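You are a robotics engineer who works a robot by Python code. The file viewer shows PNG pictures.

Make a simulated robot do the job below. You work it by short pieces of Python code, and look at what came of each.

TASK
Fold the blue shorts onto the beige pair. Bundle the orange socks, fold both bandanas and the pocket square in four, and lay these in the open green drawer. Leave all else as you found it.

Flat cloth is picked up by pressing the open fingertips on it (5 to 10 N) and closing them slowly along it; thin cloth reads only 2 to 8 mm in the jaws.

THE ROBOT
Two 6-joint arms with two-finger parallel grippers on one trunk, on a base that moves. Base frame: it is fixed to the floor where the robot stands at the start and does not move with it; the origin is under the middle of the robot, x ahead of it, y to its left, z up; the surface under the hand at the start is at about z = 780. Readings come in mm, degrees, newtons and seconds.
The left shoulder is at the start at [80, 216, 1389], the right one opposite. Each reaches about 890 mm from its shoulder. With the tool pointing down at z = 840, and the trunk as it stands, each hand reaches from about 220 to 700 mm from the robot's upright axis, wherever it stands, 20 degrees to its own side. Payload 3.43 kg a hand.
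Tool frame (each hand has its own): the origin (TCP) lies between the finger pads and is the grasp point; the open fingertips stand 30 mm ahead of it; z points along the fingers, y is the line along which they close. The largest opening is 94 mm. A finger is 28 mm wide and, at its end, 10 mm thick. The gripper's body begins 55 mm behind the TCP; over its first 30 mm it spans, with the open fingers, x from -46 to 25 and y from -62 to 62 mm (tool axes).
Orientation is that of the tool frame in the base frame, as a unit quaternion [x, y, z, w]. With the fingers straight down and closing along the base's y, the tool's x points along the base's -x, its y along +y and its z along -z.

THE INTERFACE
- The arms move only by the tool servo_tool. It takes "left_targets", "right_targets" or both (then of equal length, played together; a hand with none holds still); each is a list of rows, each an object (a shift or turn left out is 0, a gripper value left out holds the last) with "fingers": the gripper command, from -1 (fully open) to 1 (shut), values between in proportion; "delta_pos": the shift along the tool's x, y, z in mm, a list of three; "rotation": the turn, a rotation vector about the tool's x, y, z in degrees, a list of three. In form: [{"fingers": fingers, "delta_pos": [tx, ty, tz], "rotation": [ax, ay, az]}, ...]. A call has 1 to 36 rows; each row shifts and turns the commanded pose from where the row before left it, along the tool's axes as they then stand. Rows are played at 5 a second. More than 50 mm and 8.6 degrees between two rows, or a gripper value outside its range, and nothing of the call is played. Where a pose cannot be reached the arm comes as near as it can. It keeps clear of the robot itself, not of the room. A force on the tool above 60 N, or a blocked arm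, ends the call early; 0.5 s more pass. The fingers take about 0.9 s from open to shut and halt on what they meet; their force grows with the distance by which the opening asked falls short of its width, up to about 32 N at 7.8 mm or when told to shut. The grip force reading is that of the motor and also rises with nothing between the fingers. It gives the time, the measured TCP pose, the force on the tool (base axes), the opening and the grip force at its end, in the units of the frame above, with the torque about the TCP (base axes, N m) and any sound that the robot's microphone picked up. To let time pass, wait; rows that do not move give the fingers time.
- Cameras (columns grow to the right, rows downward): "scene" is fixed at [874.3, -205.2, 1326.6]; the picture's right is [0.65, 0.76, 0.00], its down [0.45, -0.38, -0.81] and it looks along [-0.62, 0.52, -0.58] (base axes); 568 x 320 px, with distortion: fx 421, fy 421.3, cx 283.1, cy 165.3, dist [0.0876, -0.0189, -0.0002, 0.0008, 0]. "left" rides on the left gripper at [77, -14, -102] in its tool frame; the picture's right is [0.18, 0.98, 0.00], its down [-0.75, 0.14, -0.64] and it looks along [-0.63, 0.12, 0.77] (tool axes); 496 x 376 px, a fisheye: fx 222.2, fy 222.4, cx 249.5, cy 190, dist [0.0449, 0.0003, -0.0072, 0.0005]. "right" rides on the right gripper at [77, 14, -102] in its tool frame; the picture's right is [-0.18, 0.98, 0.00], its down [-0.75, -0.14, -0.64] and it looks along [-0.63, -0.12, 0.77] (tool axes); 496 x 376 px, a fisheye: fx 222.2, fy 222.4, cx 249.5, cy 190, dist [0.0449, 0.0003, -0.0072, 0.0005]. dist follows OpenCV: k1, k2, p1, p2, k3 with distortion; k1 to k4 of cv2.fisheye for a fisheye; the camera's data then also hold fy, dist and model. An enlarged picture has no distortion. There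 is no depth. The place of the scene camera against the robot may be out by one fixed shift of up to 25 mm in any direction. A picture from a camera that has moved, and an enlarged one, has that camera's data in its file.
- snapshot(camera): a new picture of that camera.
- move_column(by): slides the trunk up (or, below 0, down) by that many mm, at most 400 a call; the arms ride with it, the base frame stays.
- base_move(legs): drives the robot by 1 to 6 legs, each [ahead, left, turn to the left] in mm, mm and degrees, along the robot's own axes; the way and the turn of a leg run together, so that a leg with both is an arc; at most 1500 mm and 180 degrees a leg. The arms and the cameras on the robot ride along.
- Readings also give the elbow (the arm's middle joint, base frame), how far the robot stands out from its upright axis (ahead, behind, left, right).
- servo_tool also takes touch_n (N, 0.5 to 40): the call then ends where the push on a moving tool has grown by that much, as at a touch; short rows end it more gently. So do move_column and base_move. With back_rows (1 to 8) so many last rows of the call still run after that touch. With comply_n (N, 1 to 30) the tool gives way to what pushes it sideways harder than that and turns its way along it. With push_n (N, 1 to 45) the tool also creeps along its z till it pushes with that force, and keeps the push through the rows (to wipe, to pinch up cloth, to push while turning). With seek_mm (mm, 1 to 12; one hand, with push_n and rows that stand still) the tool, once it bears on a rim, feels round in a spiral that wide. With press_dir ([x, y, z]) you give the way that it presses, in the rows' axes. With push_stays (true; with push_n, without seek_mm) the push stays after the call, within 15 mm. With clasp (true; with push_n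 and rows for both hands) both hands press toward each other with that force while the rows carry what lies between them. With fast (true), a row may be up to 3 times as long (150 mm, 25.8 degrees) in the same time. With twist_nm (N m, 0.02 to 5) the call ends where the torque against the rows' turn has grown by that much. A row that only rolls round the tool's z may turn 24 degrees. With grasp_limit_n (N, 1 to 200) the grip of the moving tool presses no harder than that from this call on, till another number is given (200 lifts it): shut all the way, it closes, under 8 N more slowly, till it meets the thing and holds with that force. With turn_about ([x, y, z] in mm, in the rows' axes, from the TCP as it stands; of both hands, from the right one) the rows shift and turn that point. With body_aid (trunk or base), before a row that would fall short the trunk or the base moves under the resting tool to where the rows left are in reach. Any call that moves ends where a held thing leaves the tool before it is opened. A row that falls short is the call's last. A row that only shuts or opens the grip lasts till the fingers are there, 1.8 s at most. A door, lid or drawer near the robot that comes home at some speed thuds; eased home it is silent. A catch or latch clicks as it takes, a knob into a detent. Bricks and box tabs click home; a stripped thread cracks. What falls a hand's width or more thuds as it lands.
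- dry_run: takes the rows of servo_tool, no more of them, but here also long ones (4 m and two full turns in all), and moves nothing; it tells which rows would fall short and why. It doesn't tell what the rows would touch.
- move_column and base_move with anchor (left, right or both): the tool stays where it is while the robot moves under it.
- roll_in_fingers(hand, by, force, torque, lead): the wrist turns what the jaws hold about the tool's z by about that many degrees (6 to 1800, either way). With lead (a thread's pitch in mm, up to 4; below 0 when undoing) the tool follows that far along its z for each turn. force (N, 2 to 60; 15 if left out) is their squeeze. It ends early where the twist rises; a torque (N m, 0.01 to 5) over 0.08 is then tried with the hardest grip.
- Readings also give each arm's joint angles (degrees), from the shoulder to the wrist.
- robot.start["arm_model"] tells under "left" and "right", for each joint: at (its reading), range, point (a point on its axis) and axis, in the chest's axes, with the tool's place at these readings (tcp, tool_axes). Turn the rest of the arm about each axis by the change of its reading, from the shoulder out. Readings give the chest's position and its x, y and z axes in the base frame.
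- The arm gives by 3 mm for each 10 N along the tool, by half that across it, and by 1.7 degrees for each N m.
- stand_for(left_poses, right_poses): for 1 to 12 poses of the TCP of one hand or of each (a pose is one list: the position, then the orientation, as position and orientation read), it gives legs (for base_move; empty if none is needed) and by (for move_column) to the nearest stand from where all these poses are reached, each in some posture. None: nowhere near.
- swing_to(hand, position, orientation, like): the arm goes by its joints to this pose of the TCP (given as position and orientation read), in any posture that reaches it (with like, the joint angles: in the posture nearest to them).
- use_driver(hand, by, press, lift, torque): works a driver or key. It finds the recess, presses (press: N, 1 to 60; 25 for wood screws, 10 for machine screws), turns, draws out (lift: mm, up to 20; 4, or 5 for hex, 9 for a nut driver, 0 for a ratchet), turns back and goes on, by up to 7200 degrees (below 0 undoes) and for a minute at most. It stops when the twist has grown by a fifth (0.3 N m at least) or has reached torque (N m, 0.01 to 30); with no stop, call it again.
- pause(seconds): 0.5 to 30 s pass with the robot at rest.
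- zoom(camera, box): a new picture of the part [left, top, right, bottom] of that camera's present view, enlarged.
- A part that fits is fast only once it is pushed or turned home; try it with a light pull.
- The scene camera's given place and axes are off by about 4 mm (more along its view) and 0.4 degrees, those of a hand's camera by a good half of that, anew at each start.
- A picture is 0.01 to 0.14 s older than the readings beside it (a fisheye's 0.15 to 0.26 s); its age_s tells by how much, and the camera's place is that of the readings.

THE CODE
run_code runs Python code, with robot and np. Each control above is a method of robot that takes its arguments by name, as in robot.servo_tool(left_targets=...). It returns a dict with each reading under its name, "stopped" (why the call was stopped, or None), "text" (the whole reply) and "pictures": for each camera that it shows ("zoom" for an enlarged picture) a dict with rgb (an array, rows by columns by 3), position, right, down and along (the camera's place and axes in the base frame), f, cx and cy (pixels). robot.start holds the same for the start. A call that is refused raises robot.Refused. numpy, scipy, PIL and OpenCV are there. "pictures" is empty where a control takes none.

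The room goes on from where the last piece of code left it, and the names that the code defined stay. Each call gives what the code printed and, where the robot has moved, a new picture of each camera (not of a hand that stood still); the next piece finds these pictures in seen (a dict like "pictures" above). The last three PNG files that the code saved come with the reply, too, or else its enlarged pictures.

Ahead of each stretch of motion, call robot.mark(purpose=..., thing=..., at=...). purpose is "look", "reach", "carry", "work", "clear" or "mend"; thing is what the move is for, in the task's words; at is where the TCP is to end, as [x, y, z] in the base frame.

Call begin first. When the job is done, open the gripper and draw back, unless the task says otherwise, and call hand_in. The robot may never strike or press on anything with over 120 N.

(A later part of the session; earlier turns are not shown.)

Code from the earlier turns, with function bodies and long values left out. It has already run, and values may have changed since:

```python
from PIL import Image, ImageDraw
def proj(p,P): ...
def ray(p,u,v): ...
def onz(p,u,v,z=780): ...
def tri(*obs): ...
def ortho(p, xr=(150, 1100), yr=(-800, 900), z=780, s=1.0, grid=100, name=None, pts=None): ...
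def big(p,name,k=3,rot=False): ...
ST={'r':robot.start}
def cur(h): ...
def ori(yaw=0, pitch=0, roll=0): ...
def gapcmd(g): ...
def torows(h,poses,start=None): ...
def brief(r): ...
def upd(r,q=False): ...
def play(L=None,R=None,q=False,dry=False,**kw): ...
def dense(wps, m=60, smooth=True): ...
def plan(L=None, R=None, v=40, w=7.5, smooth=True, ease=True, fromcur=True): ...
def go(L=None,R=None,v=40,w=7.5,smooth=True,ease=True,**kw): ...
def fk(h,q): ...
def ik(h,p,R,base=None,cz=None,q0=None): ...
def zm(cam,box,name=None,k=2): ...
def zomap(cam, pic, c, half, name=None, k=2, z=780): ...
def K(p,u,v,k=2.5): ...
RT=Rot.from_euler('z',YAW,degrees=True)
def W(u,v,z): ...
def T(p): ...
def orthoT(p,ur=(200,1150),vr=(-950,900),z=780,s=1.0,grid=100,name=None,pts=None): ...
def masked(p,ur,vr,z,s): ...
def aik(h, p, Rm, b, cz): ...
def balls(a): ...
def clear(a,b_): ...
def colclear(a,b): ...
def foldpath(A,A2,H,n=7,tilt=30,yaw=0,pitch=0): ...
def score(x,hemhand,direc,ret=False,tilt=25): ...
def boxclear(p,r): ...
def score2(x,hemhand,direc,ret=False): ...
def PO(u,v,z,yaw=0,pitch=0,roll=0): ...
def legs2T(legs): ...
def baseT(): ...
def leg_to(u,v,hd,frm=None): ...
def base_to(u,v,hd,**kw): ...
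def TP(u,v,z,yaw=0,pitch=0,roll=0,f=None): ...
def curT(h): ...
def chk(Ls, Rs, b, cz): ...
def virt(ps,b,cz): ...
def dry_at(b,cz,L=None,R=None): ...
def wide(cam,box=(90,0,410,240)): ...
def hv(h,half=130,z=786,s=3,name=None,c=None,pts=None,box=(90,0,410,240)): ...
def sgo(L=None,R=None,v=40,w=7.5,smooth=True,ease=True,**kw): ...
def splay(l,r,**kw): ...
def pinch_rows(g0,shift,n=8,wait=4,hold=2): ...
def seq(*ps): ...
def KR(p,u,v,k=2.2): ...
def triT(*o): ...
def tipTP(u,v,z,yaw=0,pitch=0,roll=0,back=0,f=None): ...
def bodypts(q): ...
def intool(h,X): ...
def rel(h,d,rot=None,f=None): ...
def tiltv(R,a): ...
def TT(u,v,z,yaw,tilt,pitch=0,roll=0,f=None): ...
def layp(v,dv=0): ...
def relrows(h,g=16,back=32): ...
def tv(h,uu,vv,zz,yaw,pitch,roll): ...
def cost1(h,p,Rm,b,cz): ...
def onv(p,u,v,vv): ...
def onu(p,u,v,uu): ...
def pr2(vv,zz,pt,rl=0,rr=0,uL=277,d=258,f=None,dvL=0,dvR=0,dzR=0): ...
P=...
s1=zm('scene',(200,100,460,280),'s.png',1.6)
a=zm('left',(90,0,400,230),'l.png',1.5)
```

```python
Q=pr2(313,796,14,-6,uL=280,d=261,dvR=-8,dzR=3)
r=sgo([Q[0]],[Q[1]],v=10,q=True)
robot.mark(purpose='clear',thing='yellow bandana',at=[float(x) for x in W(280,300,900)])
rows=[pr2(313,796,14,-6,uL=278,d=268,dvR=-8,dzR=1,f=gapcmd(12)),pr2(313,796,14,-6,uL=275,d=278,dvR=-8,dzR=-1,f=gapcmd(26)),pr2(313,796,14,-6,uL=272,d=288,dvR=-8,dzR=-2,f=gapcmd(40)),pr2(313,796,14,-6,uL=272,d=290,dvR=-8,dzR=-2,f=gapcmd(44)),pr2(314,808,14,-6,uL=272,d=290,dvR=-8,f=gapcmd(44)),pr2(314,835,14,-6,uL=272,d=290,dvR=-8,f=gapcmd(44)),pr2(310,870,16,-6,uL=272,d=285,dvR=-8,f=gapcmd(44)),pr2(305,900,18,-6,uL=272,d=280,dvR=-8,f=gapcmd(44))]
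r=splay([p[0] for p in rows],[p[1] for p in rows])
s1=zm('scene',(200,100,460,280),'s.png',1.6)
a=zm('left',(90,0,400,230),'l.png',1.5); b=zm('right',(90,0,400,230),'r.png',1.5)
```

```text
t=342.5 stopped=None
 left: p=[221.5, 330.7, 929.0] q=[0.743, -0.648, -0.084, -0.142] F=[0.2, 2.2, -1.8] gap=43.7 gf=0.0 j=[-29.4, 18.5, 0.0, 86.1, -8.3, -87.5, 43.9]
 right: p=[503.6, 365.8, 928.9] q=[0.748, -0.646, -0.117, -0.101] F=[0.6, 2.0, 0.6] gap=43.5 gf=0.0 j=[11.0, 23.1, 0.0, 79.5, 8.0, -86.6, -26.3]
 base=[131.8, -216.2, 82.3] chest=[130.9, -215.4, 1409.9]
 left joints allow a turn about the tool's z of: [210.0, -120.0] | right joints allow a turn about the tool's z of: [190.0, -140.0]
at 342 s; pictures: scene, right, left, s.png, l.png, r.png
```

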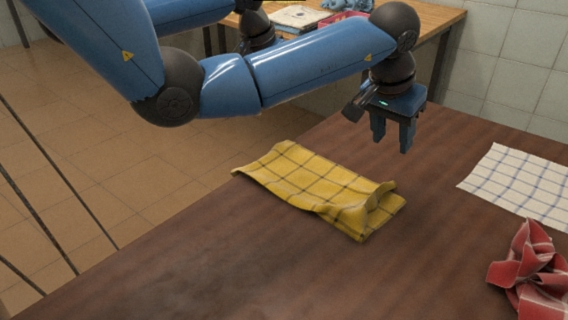

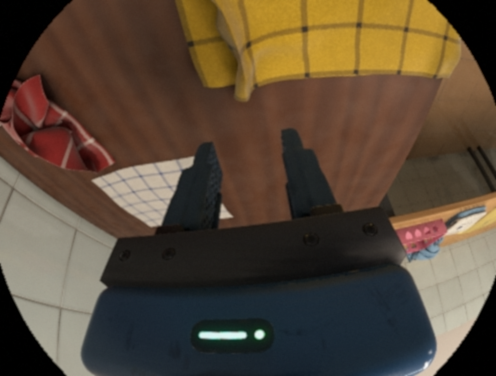

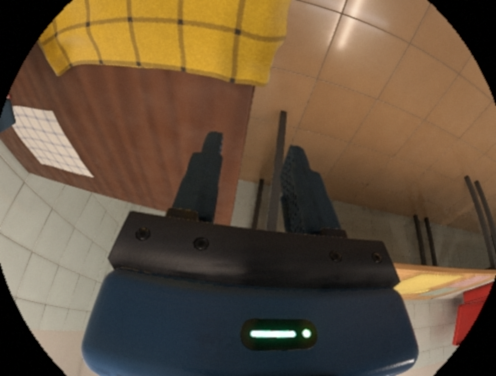

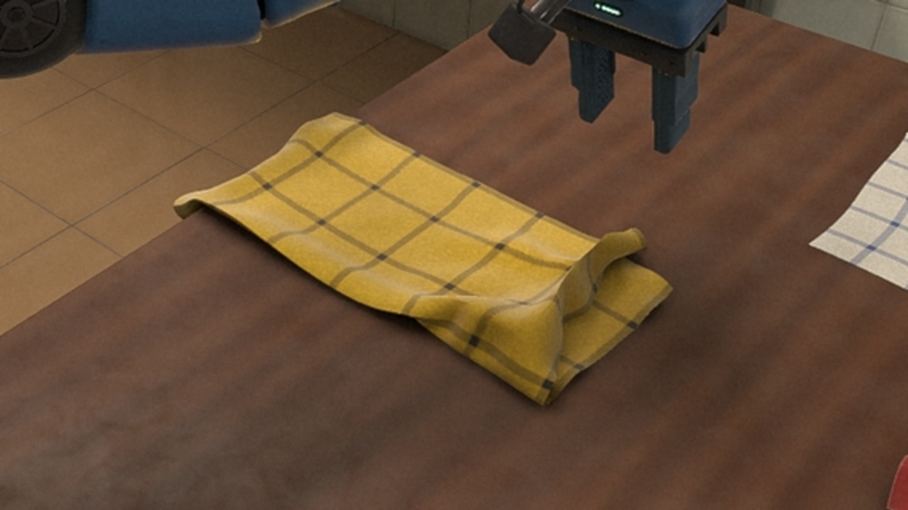

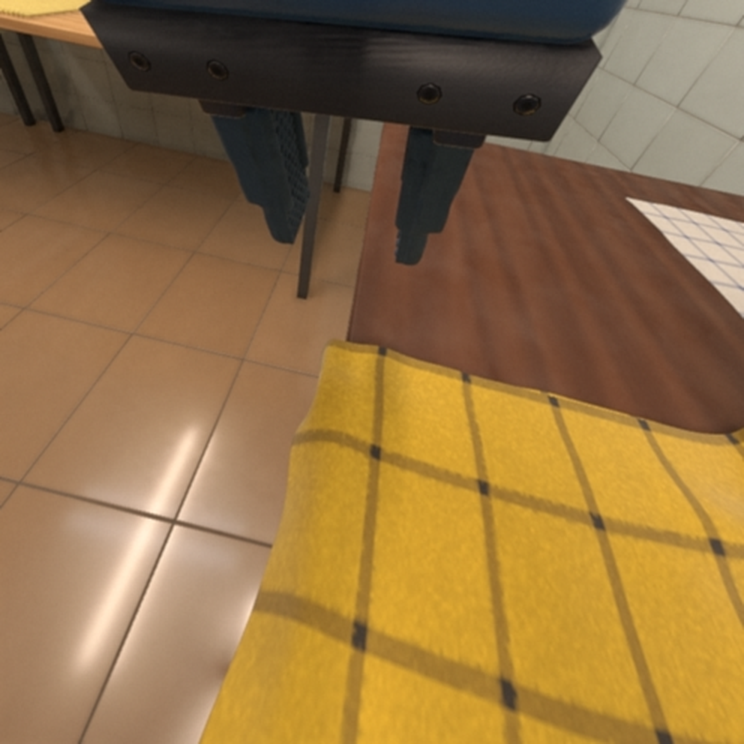

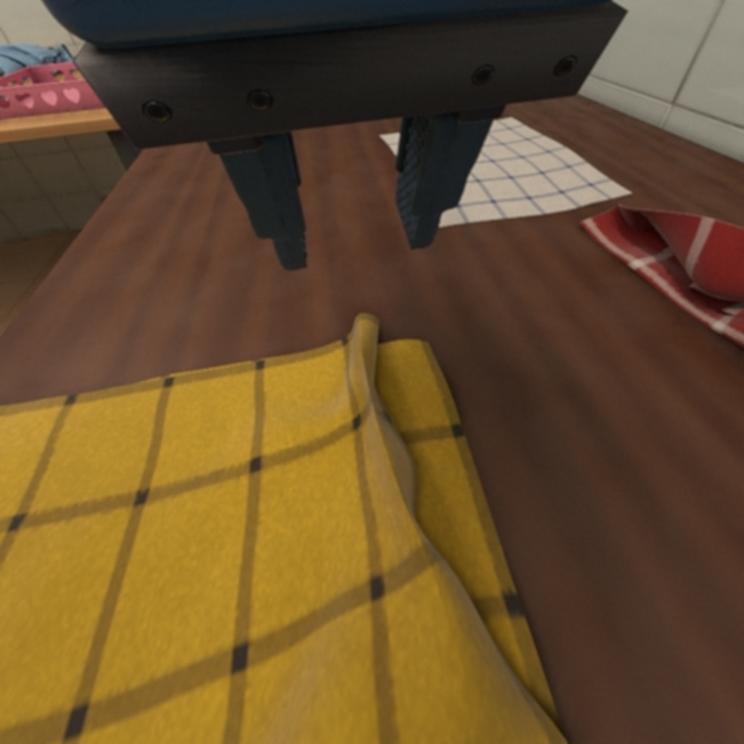

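```python
pl=robot.snapshot(camera='left')['pictures']['left']; sc=robot.snapshot(camera='scene')['pictures']['scene']
orthoT(pl,(-1200,400),(-1200,1200),z=0,s=0.4,grid=200,name='l.png')
orthoT(robot.start['pictures']['scene'],(-1600,400),(-1200,1600),z=0,s=0.35,grid=200,name='s.png')
im=Image.new('RGB',(992,376)); im.paste(Image.fromarray(robot.start['pictures']['left']['rgb']).rotate(180),(0,0)); im.paste(Image.fromarray(robot.start['pictures']['right']['rgb']).rotate(180),(496,0)); im.save('st.png')
print(ST['r']['stands out'] if 'stands out' in ST['r'] else ST['r'].keys())
```

```text
[660.0, 370.0, 360.0, 360.0]
at 342 s; pictures: l.png, s.png, st.png
```

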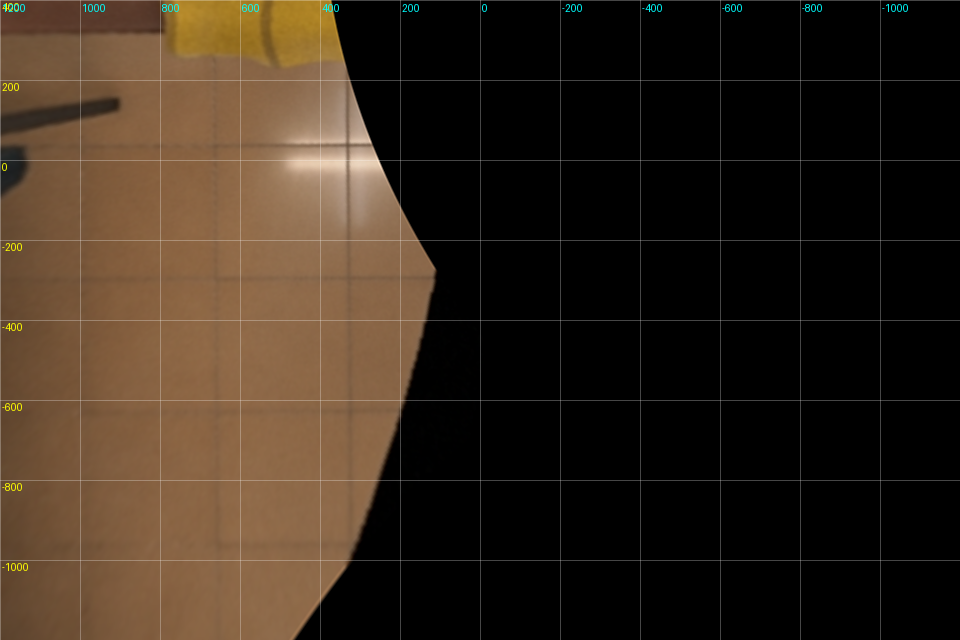

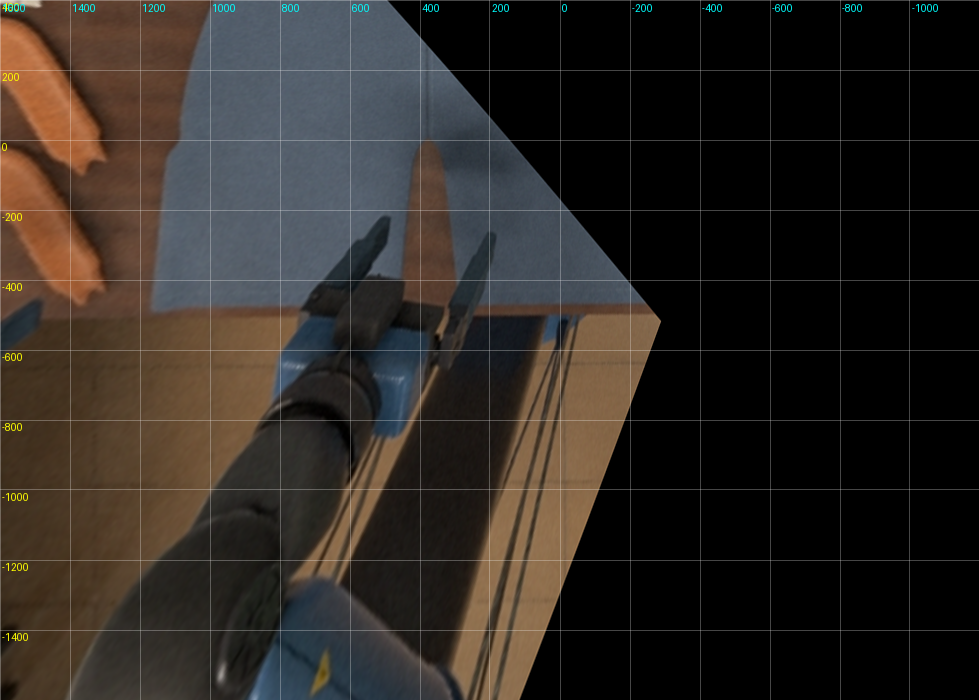

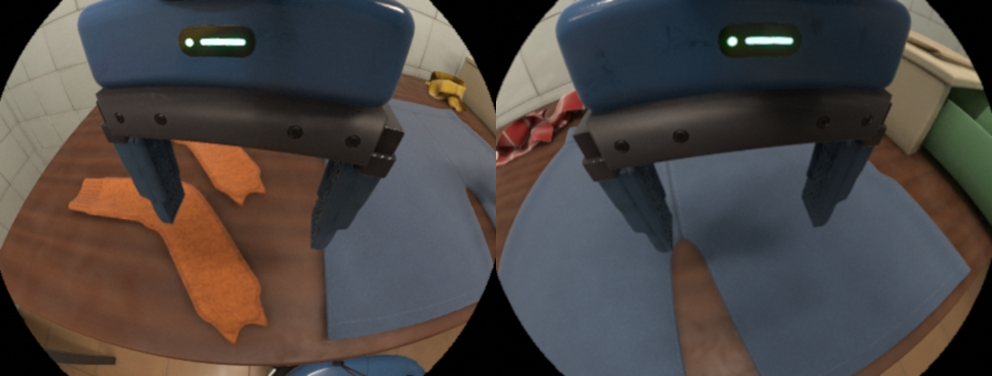

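```python
def tipTT(u,v,z,yaw,tilt,pitch=0,roll=0,back=0,f=None):
    p,R,_=TT(u,v,z,yaw,tilt,pitch,roll); return (p-(30+back)*R.apply([0,0,1]),R,f)
robot.mark(purpose='reach',thing='yellow bandana',at=[float(x) for x in W(200,297,800)])
r=base_to(-240,228,0)
print(curT('left'),curT('right'))
L=[tipTT(255,285,880,-40,40,f=gapcmd(70)),tipTT(222,297,800,-90,75)]
R=[tipTT(290,80,890,50,40,f=gapcmd(70)),tipTT(222,157,800,90,75)]
l,r_=plan(L,R,36,8); play(l,r_,dry=True)
chk(L,R,baseT(),1410)
```

```text
t=346.4 stopped=None
 left: p=[267.0, 264.6, 928.7] q=[-0.198, 0.966, -0.02, 0.164] F=[2.1, 0.3, -0.8] gap=43.7 gf=0.0 j=[-29.4, 18.6, 0.0, 86.1, -8.3, -87.5, 43.9]
 right: p=[375.3, 1.4, 928.1] q=[-0.203, 0.967, 0.033, 0.151] F=[1.1, -0.5, 1.7] gap=43.5 gf=0.1 j=[11.0, 23.1, 0.0, 79.5, 8.0, -86.6, -26.3]
 base=[-285.4, 209.0, 7.8] chest=[-283.5, 206.4, 1409.9]
 cut short: leg 1
baseT [-251.4  248.9   -0.7]
[303.2 222.2 928.7] [371.4 -54.1 928.1]
every row is in reach
L [235.7 285.  903. ] [-33.   1.  98.  66.] vio 0 R [270.7  80.  913. ] [  9.  -0. 101.  61.] vio 0 arm-arm 72 col 59 box 456
L [193.  297.  807.8] [-45.  -4.  65.  44.] vio 0 R [193.  157.  807.8] [37. -8. 68. 36.] vio 0 arm-arm 4 col 45 box 532
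at 346 s; pictures: scene, right, left
```

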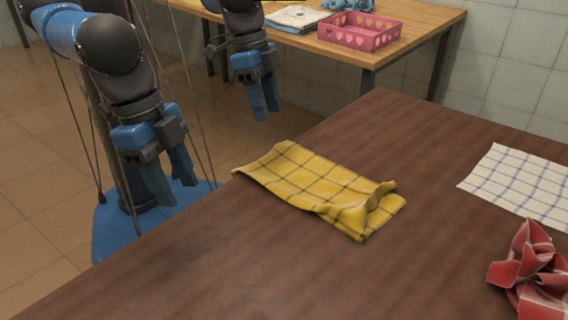

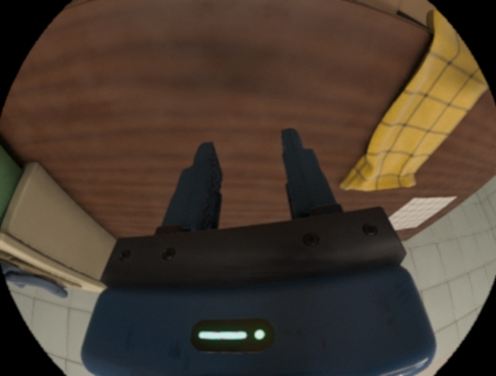

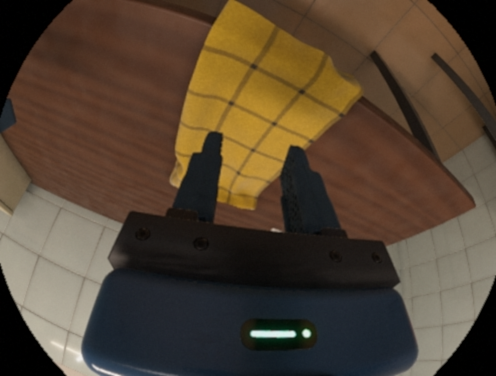

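```python
L=[tipTT(255,285,880,-40,40,f=gapcmd(70)),tipTT(222,299,800,-90,75,3)]
R=[tipTT(290,80,890,50,40,f=gapcmd(70)),tipTT(222,155,800,90,75,3)]
r=sgo(L,R,v=36,w=8)
a=zm('left',(150,10,370,230),'l.png',1.6); b=zm('right',(130,10,350,230),'r.png',1.6)
```

```text
t=350.0 stopped=None
 left: p=[145.8, 327.4, 808.3] q=[0.532, 0.589, 0.447, 0.413] F=[5.0, 0.0, -0.8] gap=69.7 gf=0.2 j=[-41.7, -12.1, 0.0, 73.1, -102.5, -38.6, 28.4]
 right: p=[167.5, 181.6, 807.8] q=[0.611, -0.505, 0.381, -0.475] F=[3.8, 1.6, 0.9] gap=69.7 gf=0.0 j=[-34.5, -14.6, 0.0, 74.9, -111.1, -31.7, 33.8]
 base=[-285.5, 209.5, 7.9] chest=[-284.3, 208.3, 1409.9]
 left joints allow a turn about the tool's z of: [200.0, -140.0] | right joints allow a turn about the tool's z of: [140.0, -200.0]
at 350 s; pictures: scene, right, left, l.png, r.png
```

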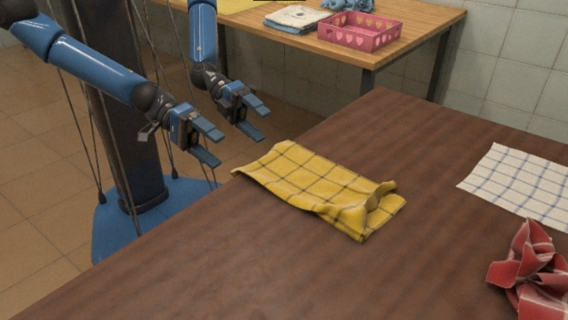

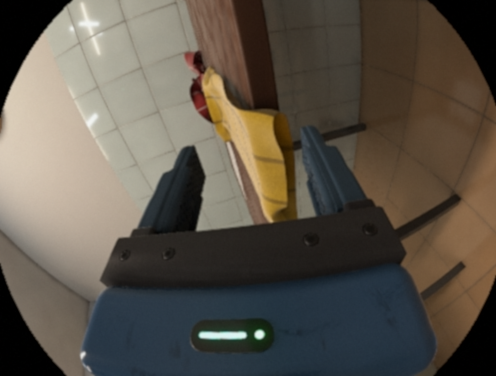

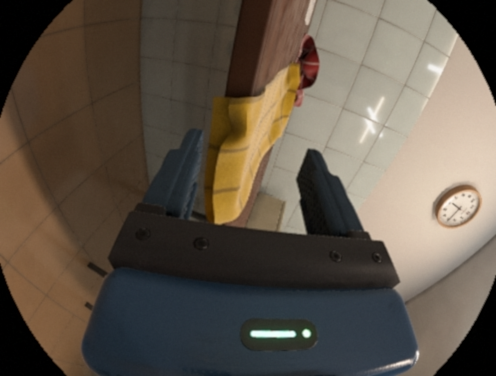

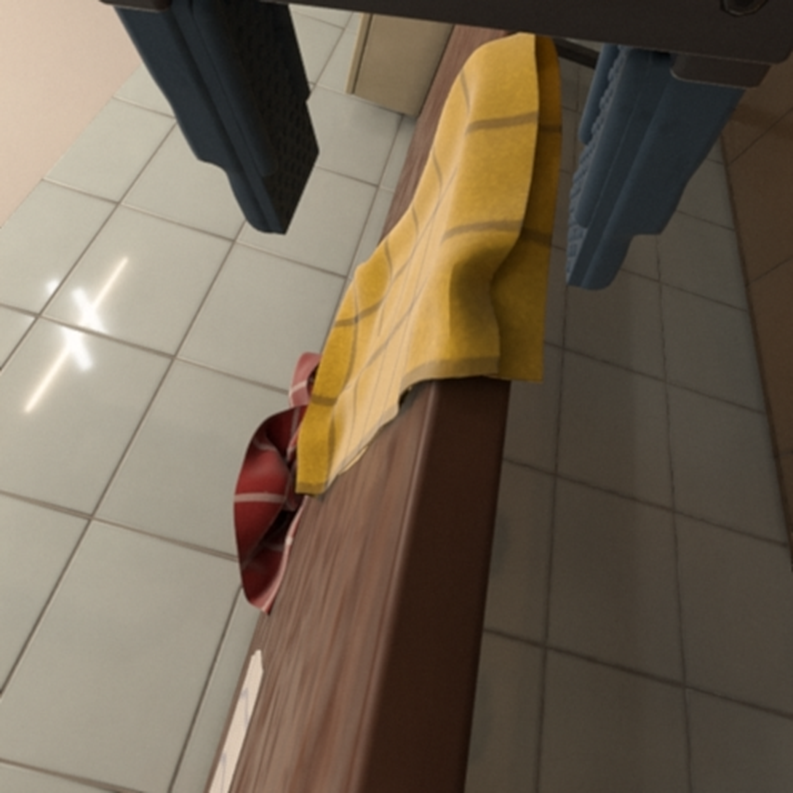

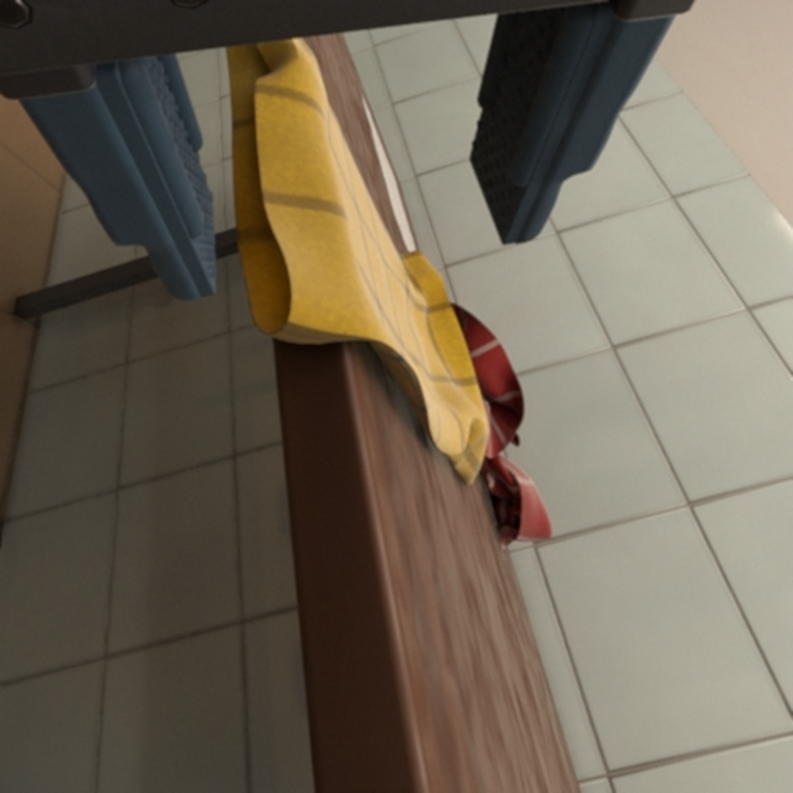

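```python
print('bot1',triT(KR(a,551,240,1.6),KR(b,233,122,1.6)))
print('bot2',triT(KR(a,561,128,1.6),KR(b,240,237,1.6)))
print('top1',triT(KR(a,522,224,1.6),KR(b,256,85,1.6)))
print('top2',triT(KR(a,537,116,1.6),KR(b,263,196,1.6)))
print('Kbot',[onv(*KR(a,542,381,1.6),vv) for vv in (312,318,324)])
print('Ktop',[onv(*KR(a,499,378,1.6),vv) for vv in (312,318,324)])
print('edge at K',onu(*KR(a,437,378,1.6),280), onu(*KR(a,510,380,1.6),280))
print('E',[onv(*KR(b,275,333,1.6),vv) for vv in (135,140,145)], onu(*KR(b,345,342,1.6),280),onu(*KR(b,276,342,1.6),280))
s1=zm('scene',(220,125,320,190),'s.png',1.6)
print('Etri',triT(KR(b,287,322,1.6),K(s1,110,470,1.6)))
```

```text
bot1 (array([272.8, 260. , 748.7]), array([0.5, 0.5]))
bot2 (array([273.8, 199.6, 747.6]), array([0.1, 0.1]))
top1 (array([261. , 265.4, 764.9]), array([0.3, 0.3]))
top2 (array([263.9, 207.3, 762.2]), array([0.4, 0.4]))
Kbot [array([275.2, 312. , 748.4]), array([260.2, 318. , 754.3]), array([245.2, 324. , 760.3])]
Ktop [array([283. , 312. , 760.4]), array([267.4, 318. , 765.3]), array([251.7, 324. , 770.3])]
edge at K [280.  318.7 781.6] [280.  312.8 757.6]
E [array([224.8, 135. , 774.7]), array([235.3, 140. , 771.1]), array([245.9, 145. , 767.5])] [280.  150.9 779.6] [280.  157.9 755.9]
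Etri (array([257.8, 142.3, 758.5]), array([13.8, 13.8]))
at 350 s; pictures: s.png
```

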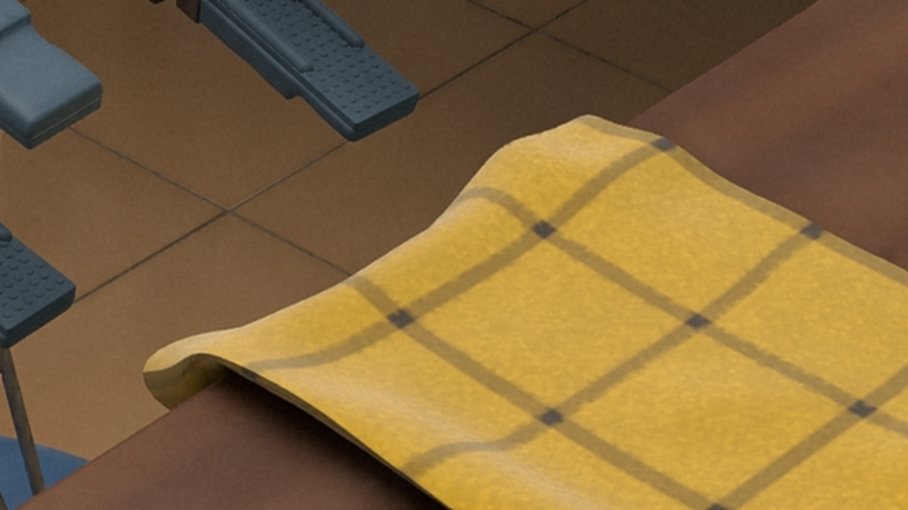

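```python
def scoop(Qu,Qz,g,v,yaw,t=85,pt=3,f=None):
    n=np.array([np.cos(np.radians(t)),np.sin(np.radians(t))]); c=np.array([Qu,Qz])+n*g/2
    return tipTT(c[0],v,c[1],yaw,t,pt,f=gapcmd(g) if f is None else f)
robot.mark(purpose='reach',thing='yellow bandana',at=[float(x) for x in W(243,298,786)])
Qs=[(250,741,62),(290,741,62)]
r=sgo([scoop(u_,z_,g,298,-90) for u_,z_,g in Qs],[scoop(u_+1,z_,g,163,90) for u_,z_,g in Qs],v=18,smooth=False,q=True)
a0=zm('left',(150,40,330,220),'l0.png',1.2)
Qs=[(289,745,62),(286,748,62),(281,750,62),(275,753,62),(271,758,62),(269,765,62),(269,772,62),(271,778,62),(273,781,62)]
r=splay([scoop(u_,z_,g,298,-90) for u_,z_,g in Qs],[scoop(u_+1,z_,g,163,90) for u_,z_,g in Qs])
a=zm('left',(150,40,330,220),'l.png',1.4); b=zm('right',(170,40,350,220),'r.png',1.4)
```

```text
t=354.2 stopped=None
 left: p=[199.6, 332.5, 814.1] q=[0.494, 0.546, 0.501, 0.455] F=[5.3, 0.0, -1.2] gap=61.8 gf=0.0 j=[-35.3, -2.2, 0.0, 56.6, -127.5, -43.4, 49.7]
 right: p=[221.2, 196.3, 814.2] q=[0.569, -0.469, 0.424, -0.526] F=[2.7, 0.1, 0.7] gap=61.6 gf=0.0 j=[-29.4, -4.3, 0.0, 59.0, -136.2, -38.4, 56.0]
 base=[-285.5, 209.5, 7.9] chest=[-284.1, 208.2, 1409.9]
 left joints allow a turn about the tool's z of: [220.0, -120.0] | right joints allow a turn about the tool's z of: [110.0, -220.0]
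at 354 s; pictures: scene, right, left, l0.png, l.png, r.png
```

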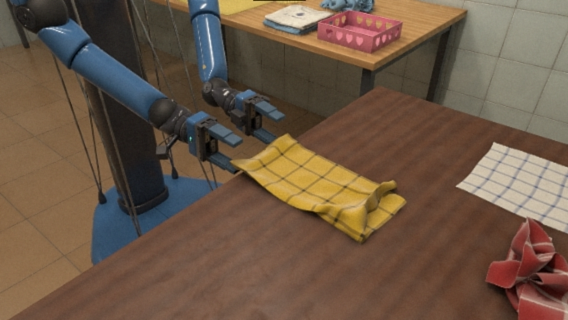

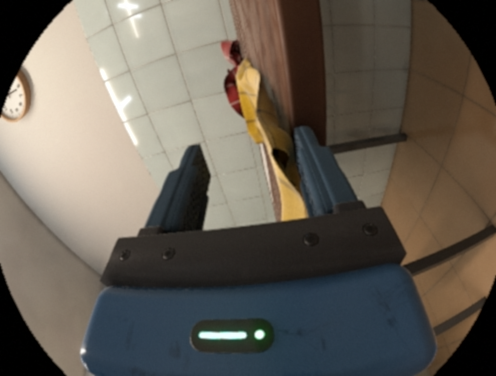

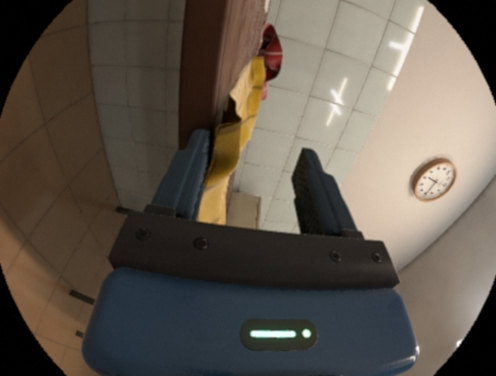

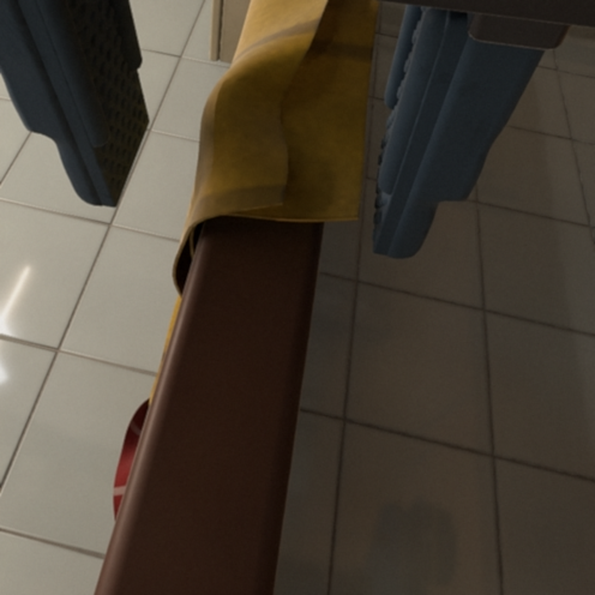

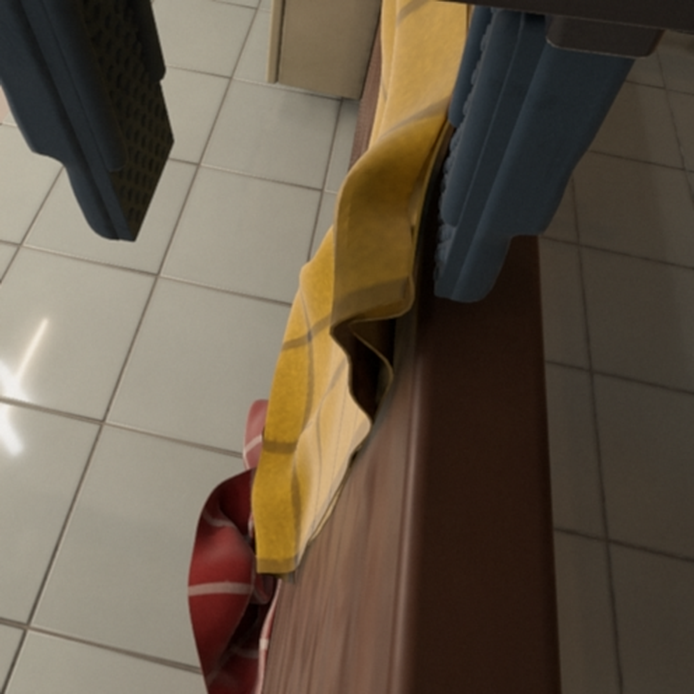

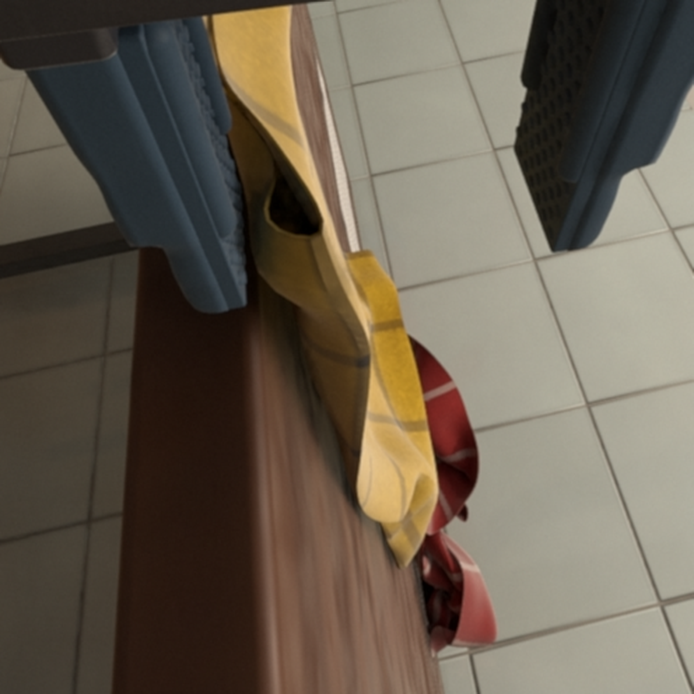

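```python
a=zm('left',(190,95,260,165),'l.png',1.4); b=zm('right',(245,105,315,175),'r.png',1.4)
s1=zm('scene',(205,120,305,185),'s.png',1.6)
```

```text
at 354 s; pictures: l.png, r.png, s.png
```

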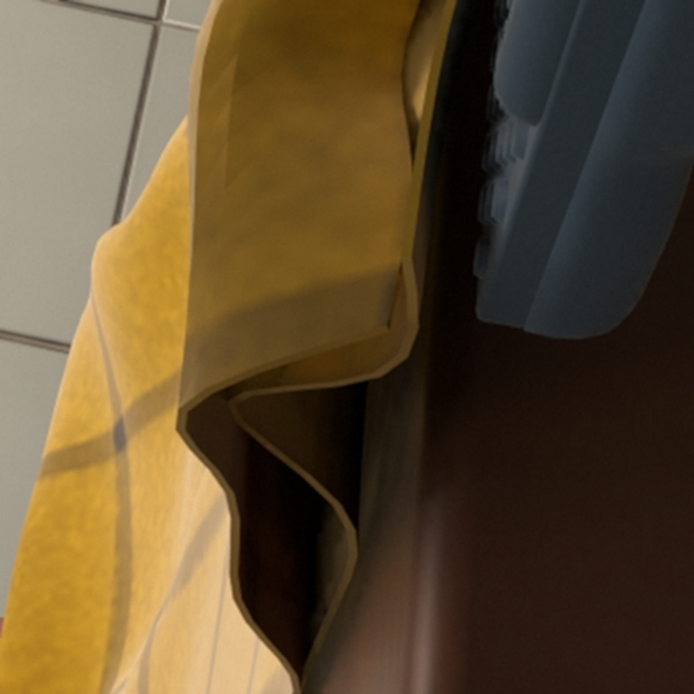

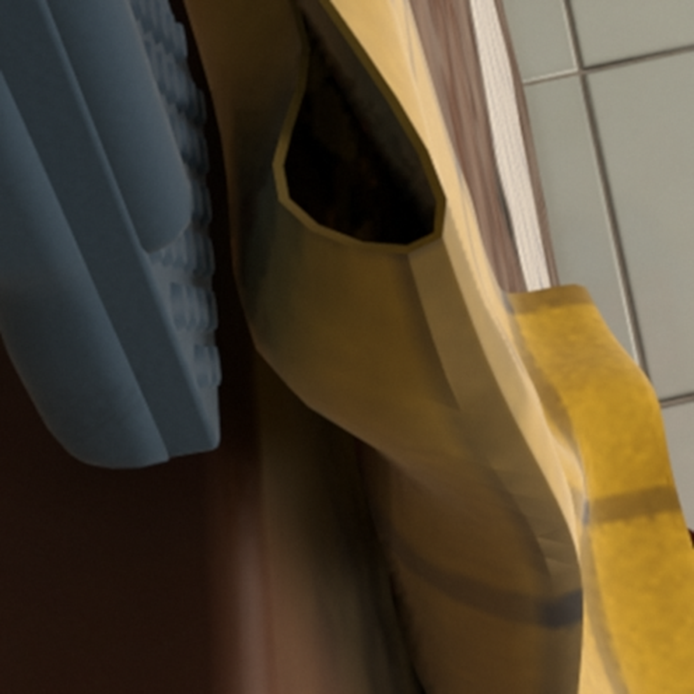

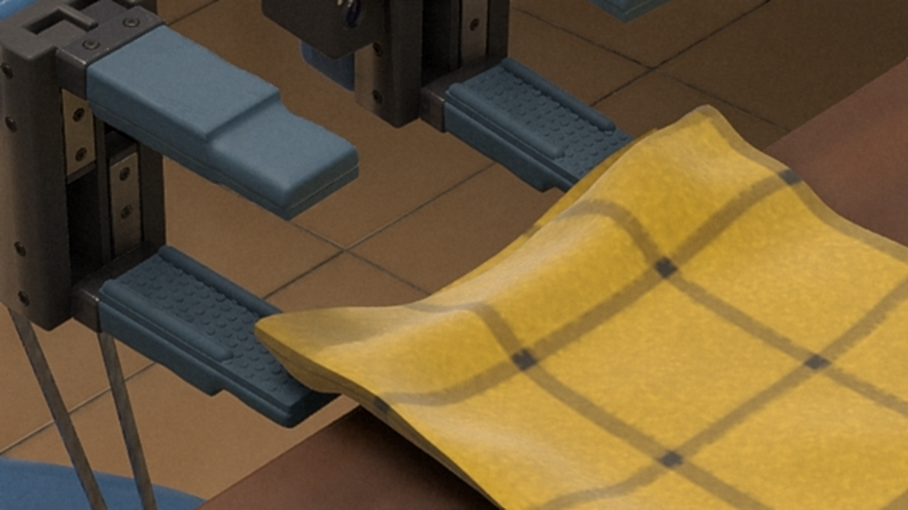

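```python
Qs=[(274,782,50),(275,783,38),(276,784,26),(276,785,16),(276,786,8),(276,787,2),(276,787,2),(276,787,2)]
fs=[None]*5+[1.0]*3
r=splay([scoop(u_,z_,g,298,-90,f=f) for (u_,z_,g),f in zip(Qs,fs)],[scoop(u_+1,z_,g,163,90,f=f) for (u_,z_,g),f in zip(Qs,fs)])
robot.mark(purpose='carry',thing='yellow bandana',at=[float(x) for x in W(380,298,1280)])
r=sgo([tipTT(282,298,830,-90,80,3),tipTT(310,298,890,-90,72,3)],[tipTT(282,162,830,90,80,3),tipTT(310,162,890,90,72,3)],v=20)
a=zm('left',(170,50,330,210),'l.png',1.3); b=zm('right',(170,50,330,210),'r.png',1.3)
```

```text
t=356.8 stopped=None
 left: p=[200.3, 332.3, 789.3] q=[0.494, 0.548, 0.499, 0.455] F=[5.8, 0.1, -2.4] gap=2.2 gf=14.6 j=[-35.2, 2.3, 0.0, 45.3, -132.6, -47.5, 57.3]
 right: p=[220.2, 196.6, 790.8] q=[0.569, -0.468, 0.429, -0.522] F=[3.4, 1.2, 2.2] gap=2.2 gf=20.8 j=[-30.0, -0.3, 0.0, 48.6, -139.8, -43.7, 61.1]
 base=[-285.5, 209.5, 7.9] chest=[-284.3, 208.3, 1409.9]
 left joints allow a turn about the tool's z of: [230.0, -110.0] | right joints allow a turn about the tool's z of: [110.0, -230.0]
t=358.6 stopped=None
 left: p=[234.0, 337.7, 900.9] q=[0.539, 0.604, 0.43, 0.4] F=[5.1, -0.3, -1.6] gap=2.2 gf=14.6 j=[-30.2, -7.8, 0.0, 89.8, -66.9, -28.8, -15.6]
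 right: p=[255.2, 199.4, 899.4] q=[0.621, -0.515, 0.368, -0.462] F=[2.3, 1.6, 0.7] gap=2.2 gf=21.4 j=[-24.9, -9.5, 0.0, 90.8, -64.1, -22.1, -19.9]
 base=[-285.5, 209.5, 7.9] chest=[-284.2, 208.3, 1409.9]
 left joints allow a turn about the tool's z of: [150.0, -180.0] | right joints allow a turn about the tool's z of: [190.0, -150.0]
at 359 s; pictures: scene, right, left, l.png, r.png
```

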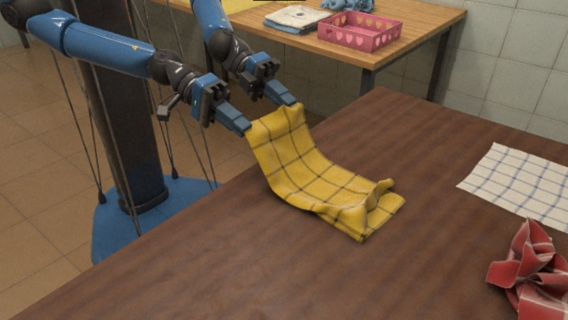

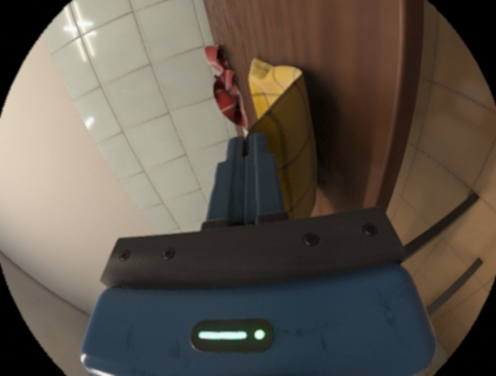

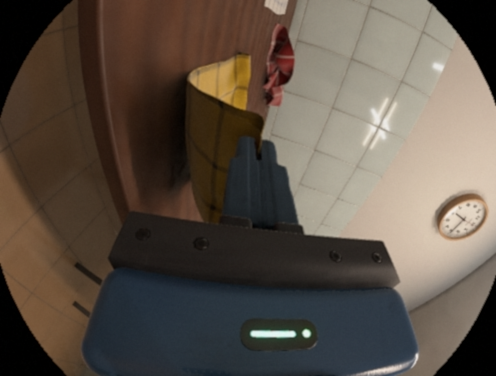

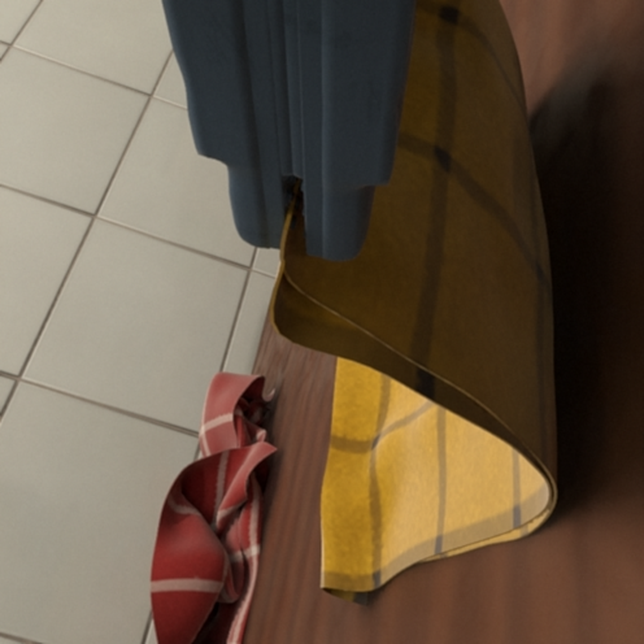

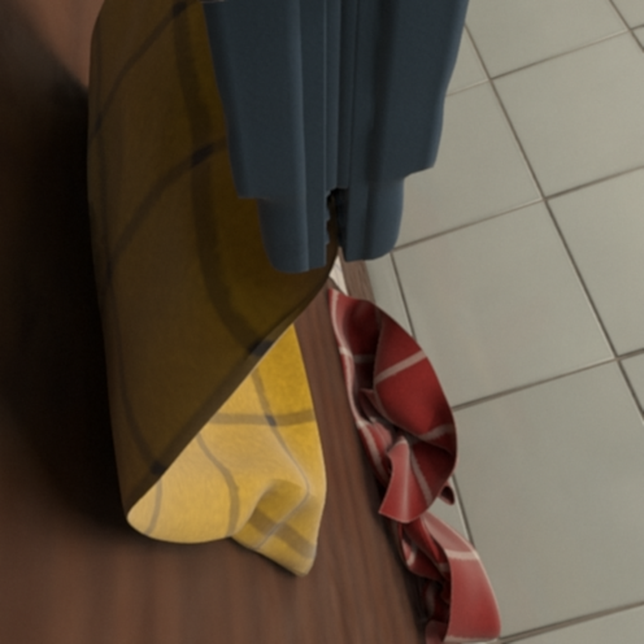

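```python
L=[tipTT(370,298,1030,-90,62,3),tipTT(415,298,1160,-90,62,3),tipTT(430,298,1275,-90,68,3)]
R=[tipTT(370,162,1030,90,62,3),tipTT(415,162,1160,90,62,3),tipTT(430,162,1275,90,68,3)]
r=sgo(L,R,v=30)
s1=zm('scene',(200,0,420,160),'s.png',1.6)
a=zm('left',(60,20,300,260),'l.png',1.3); b=zm('right',(200,20,440,260),'r.png',1.3)
```

```text
t=362.1 stopped=None
 left: p=[353.4, 353.9, 1285.7] q=[0.555, 0.616, 0.411, 0.379] F=[7.2, -0.9, -1.9] gap=2.2 gf=14.8 j=[-21.4, 29.4, 0.0, 118.7, -17.7, -81.6, -79.4]
 right: p=[376.9, 219.4, 1285.2] q=[0.639, -0.531, 0.347, -0.436] F=[3.1, 0.2, 0.3] gap=2.2 gf=21.2 j=[-17.8, 29.2, 0.0, 119.3, -12.8, -81.7, -81.7]
 base=[-285.5, 209.5, 7.9] chest=[-283.9, 208.4, 1409.9]
 left joints allow a turn about the tool's z of: [90.0, -250.0] | right joints allow a turn about the tool's z of: [250.0, -90.0]
at 363 s; pictures: scene, right, left, s.png, l.png, r.png
```

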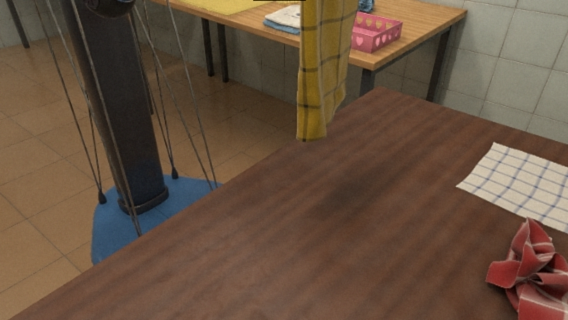

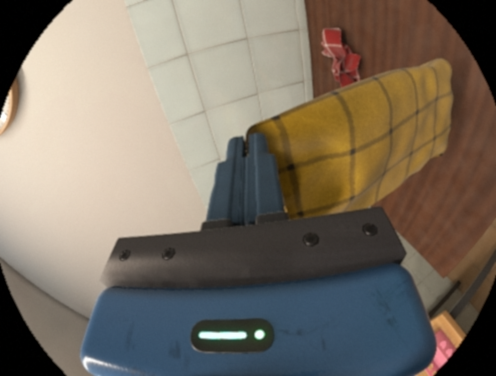

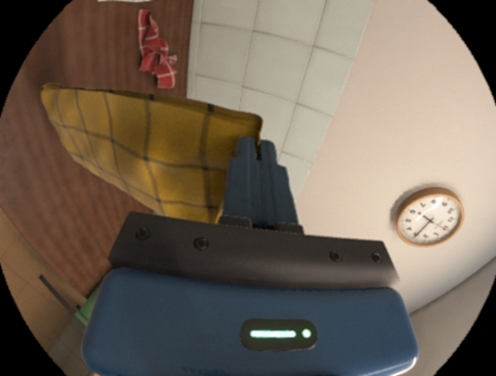

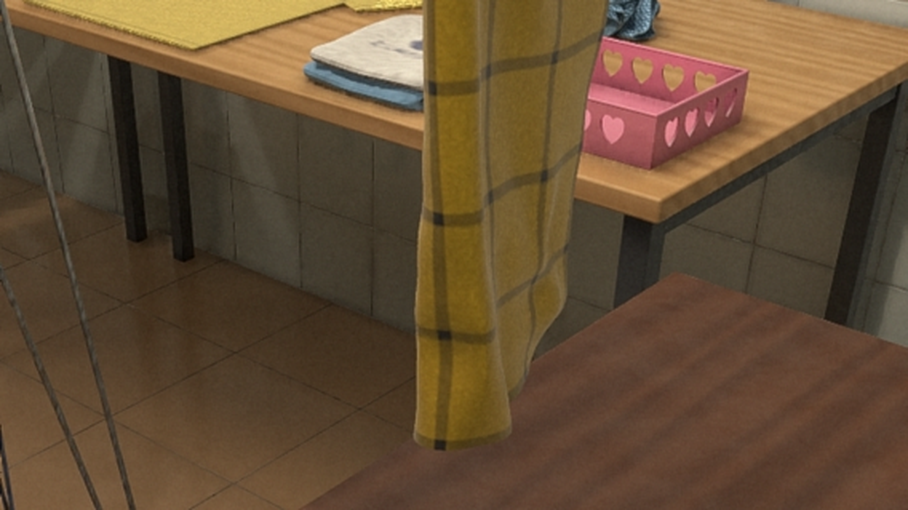

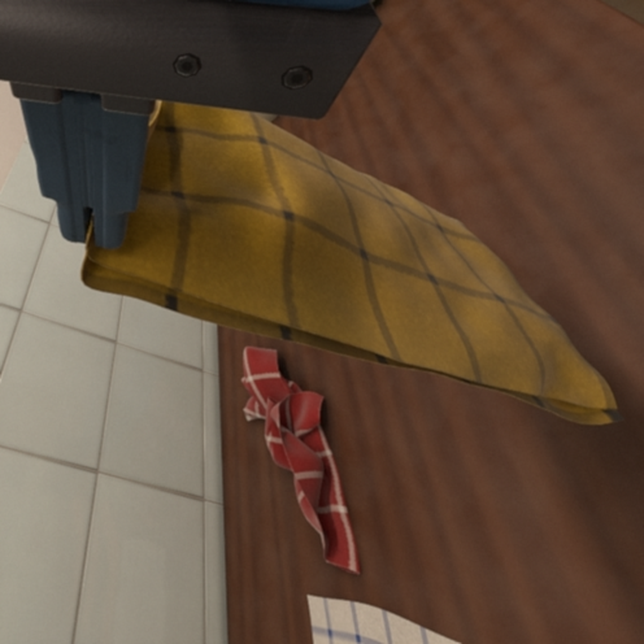

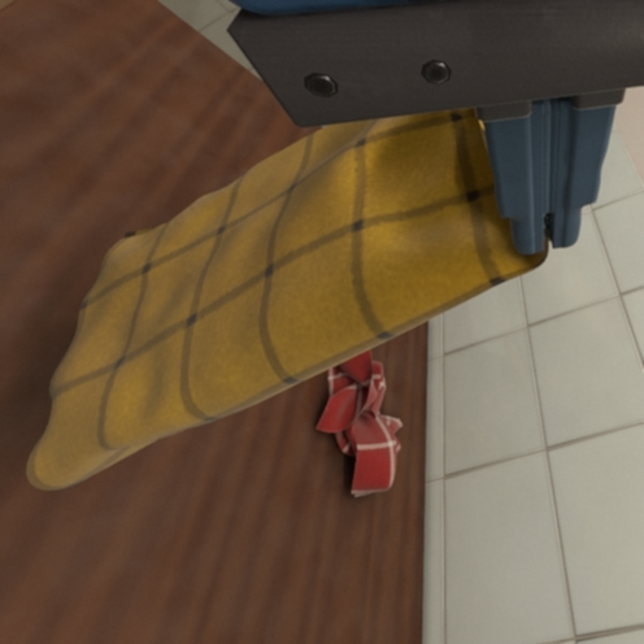

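```python
robot.mark(purpose='carry',thing='yellow bandana',at=[float(x) for x in W(410,-560,1285)])
r=base_to(-240,-605,-0.7)
print(curT('left'),curT('right'))
robot.pause(seconds=1.0)
a=zm('left',(0,60,240,300),'l.png',1.5); b=zm('right',(256,20,496,260),'r.png',1.5)
```

```text
t=368.1 stopped=None
 left: p=[496.6, -509.2, 1285.2] q=[0.551, 0.619, 0.413, 0.377] F=[3.0, -1.5, -1.3] gap=2.2 gf=14.6 j=[-21.4, 29.3, 0.0, 118.7, -17.6, -81.5, -79.2]
 right: p=[521.6, -643.1, 1284.8] q=[0.642, -0.527, 0.344, -0.438] F=[3.0, 0.5, 1.9] gap=2.2 gf=21.3 j=[-17.8, 29.2, 0.0, 119.3, -12.8, -81.6, -81.6]
 base=[-143.4, -657.9, 8.4] chest=[-139.0, -661.7, 1409.9]
baseT [-2.391e+02 -6.295e+02 -1.000e-01]
[ 415.9 -577.  1285.2] [ 420.8 -713.1 1284.8]
at 369 s; pictures: scene, right, left, l.png, r.png
```

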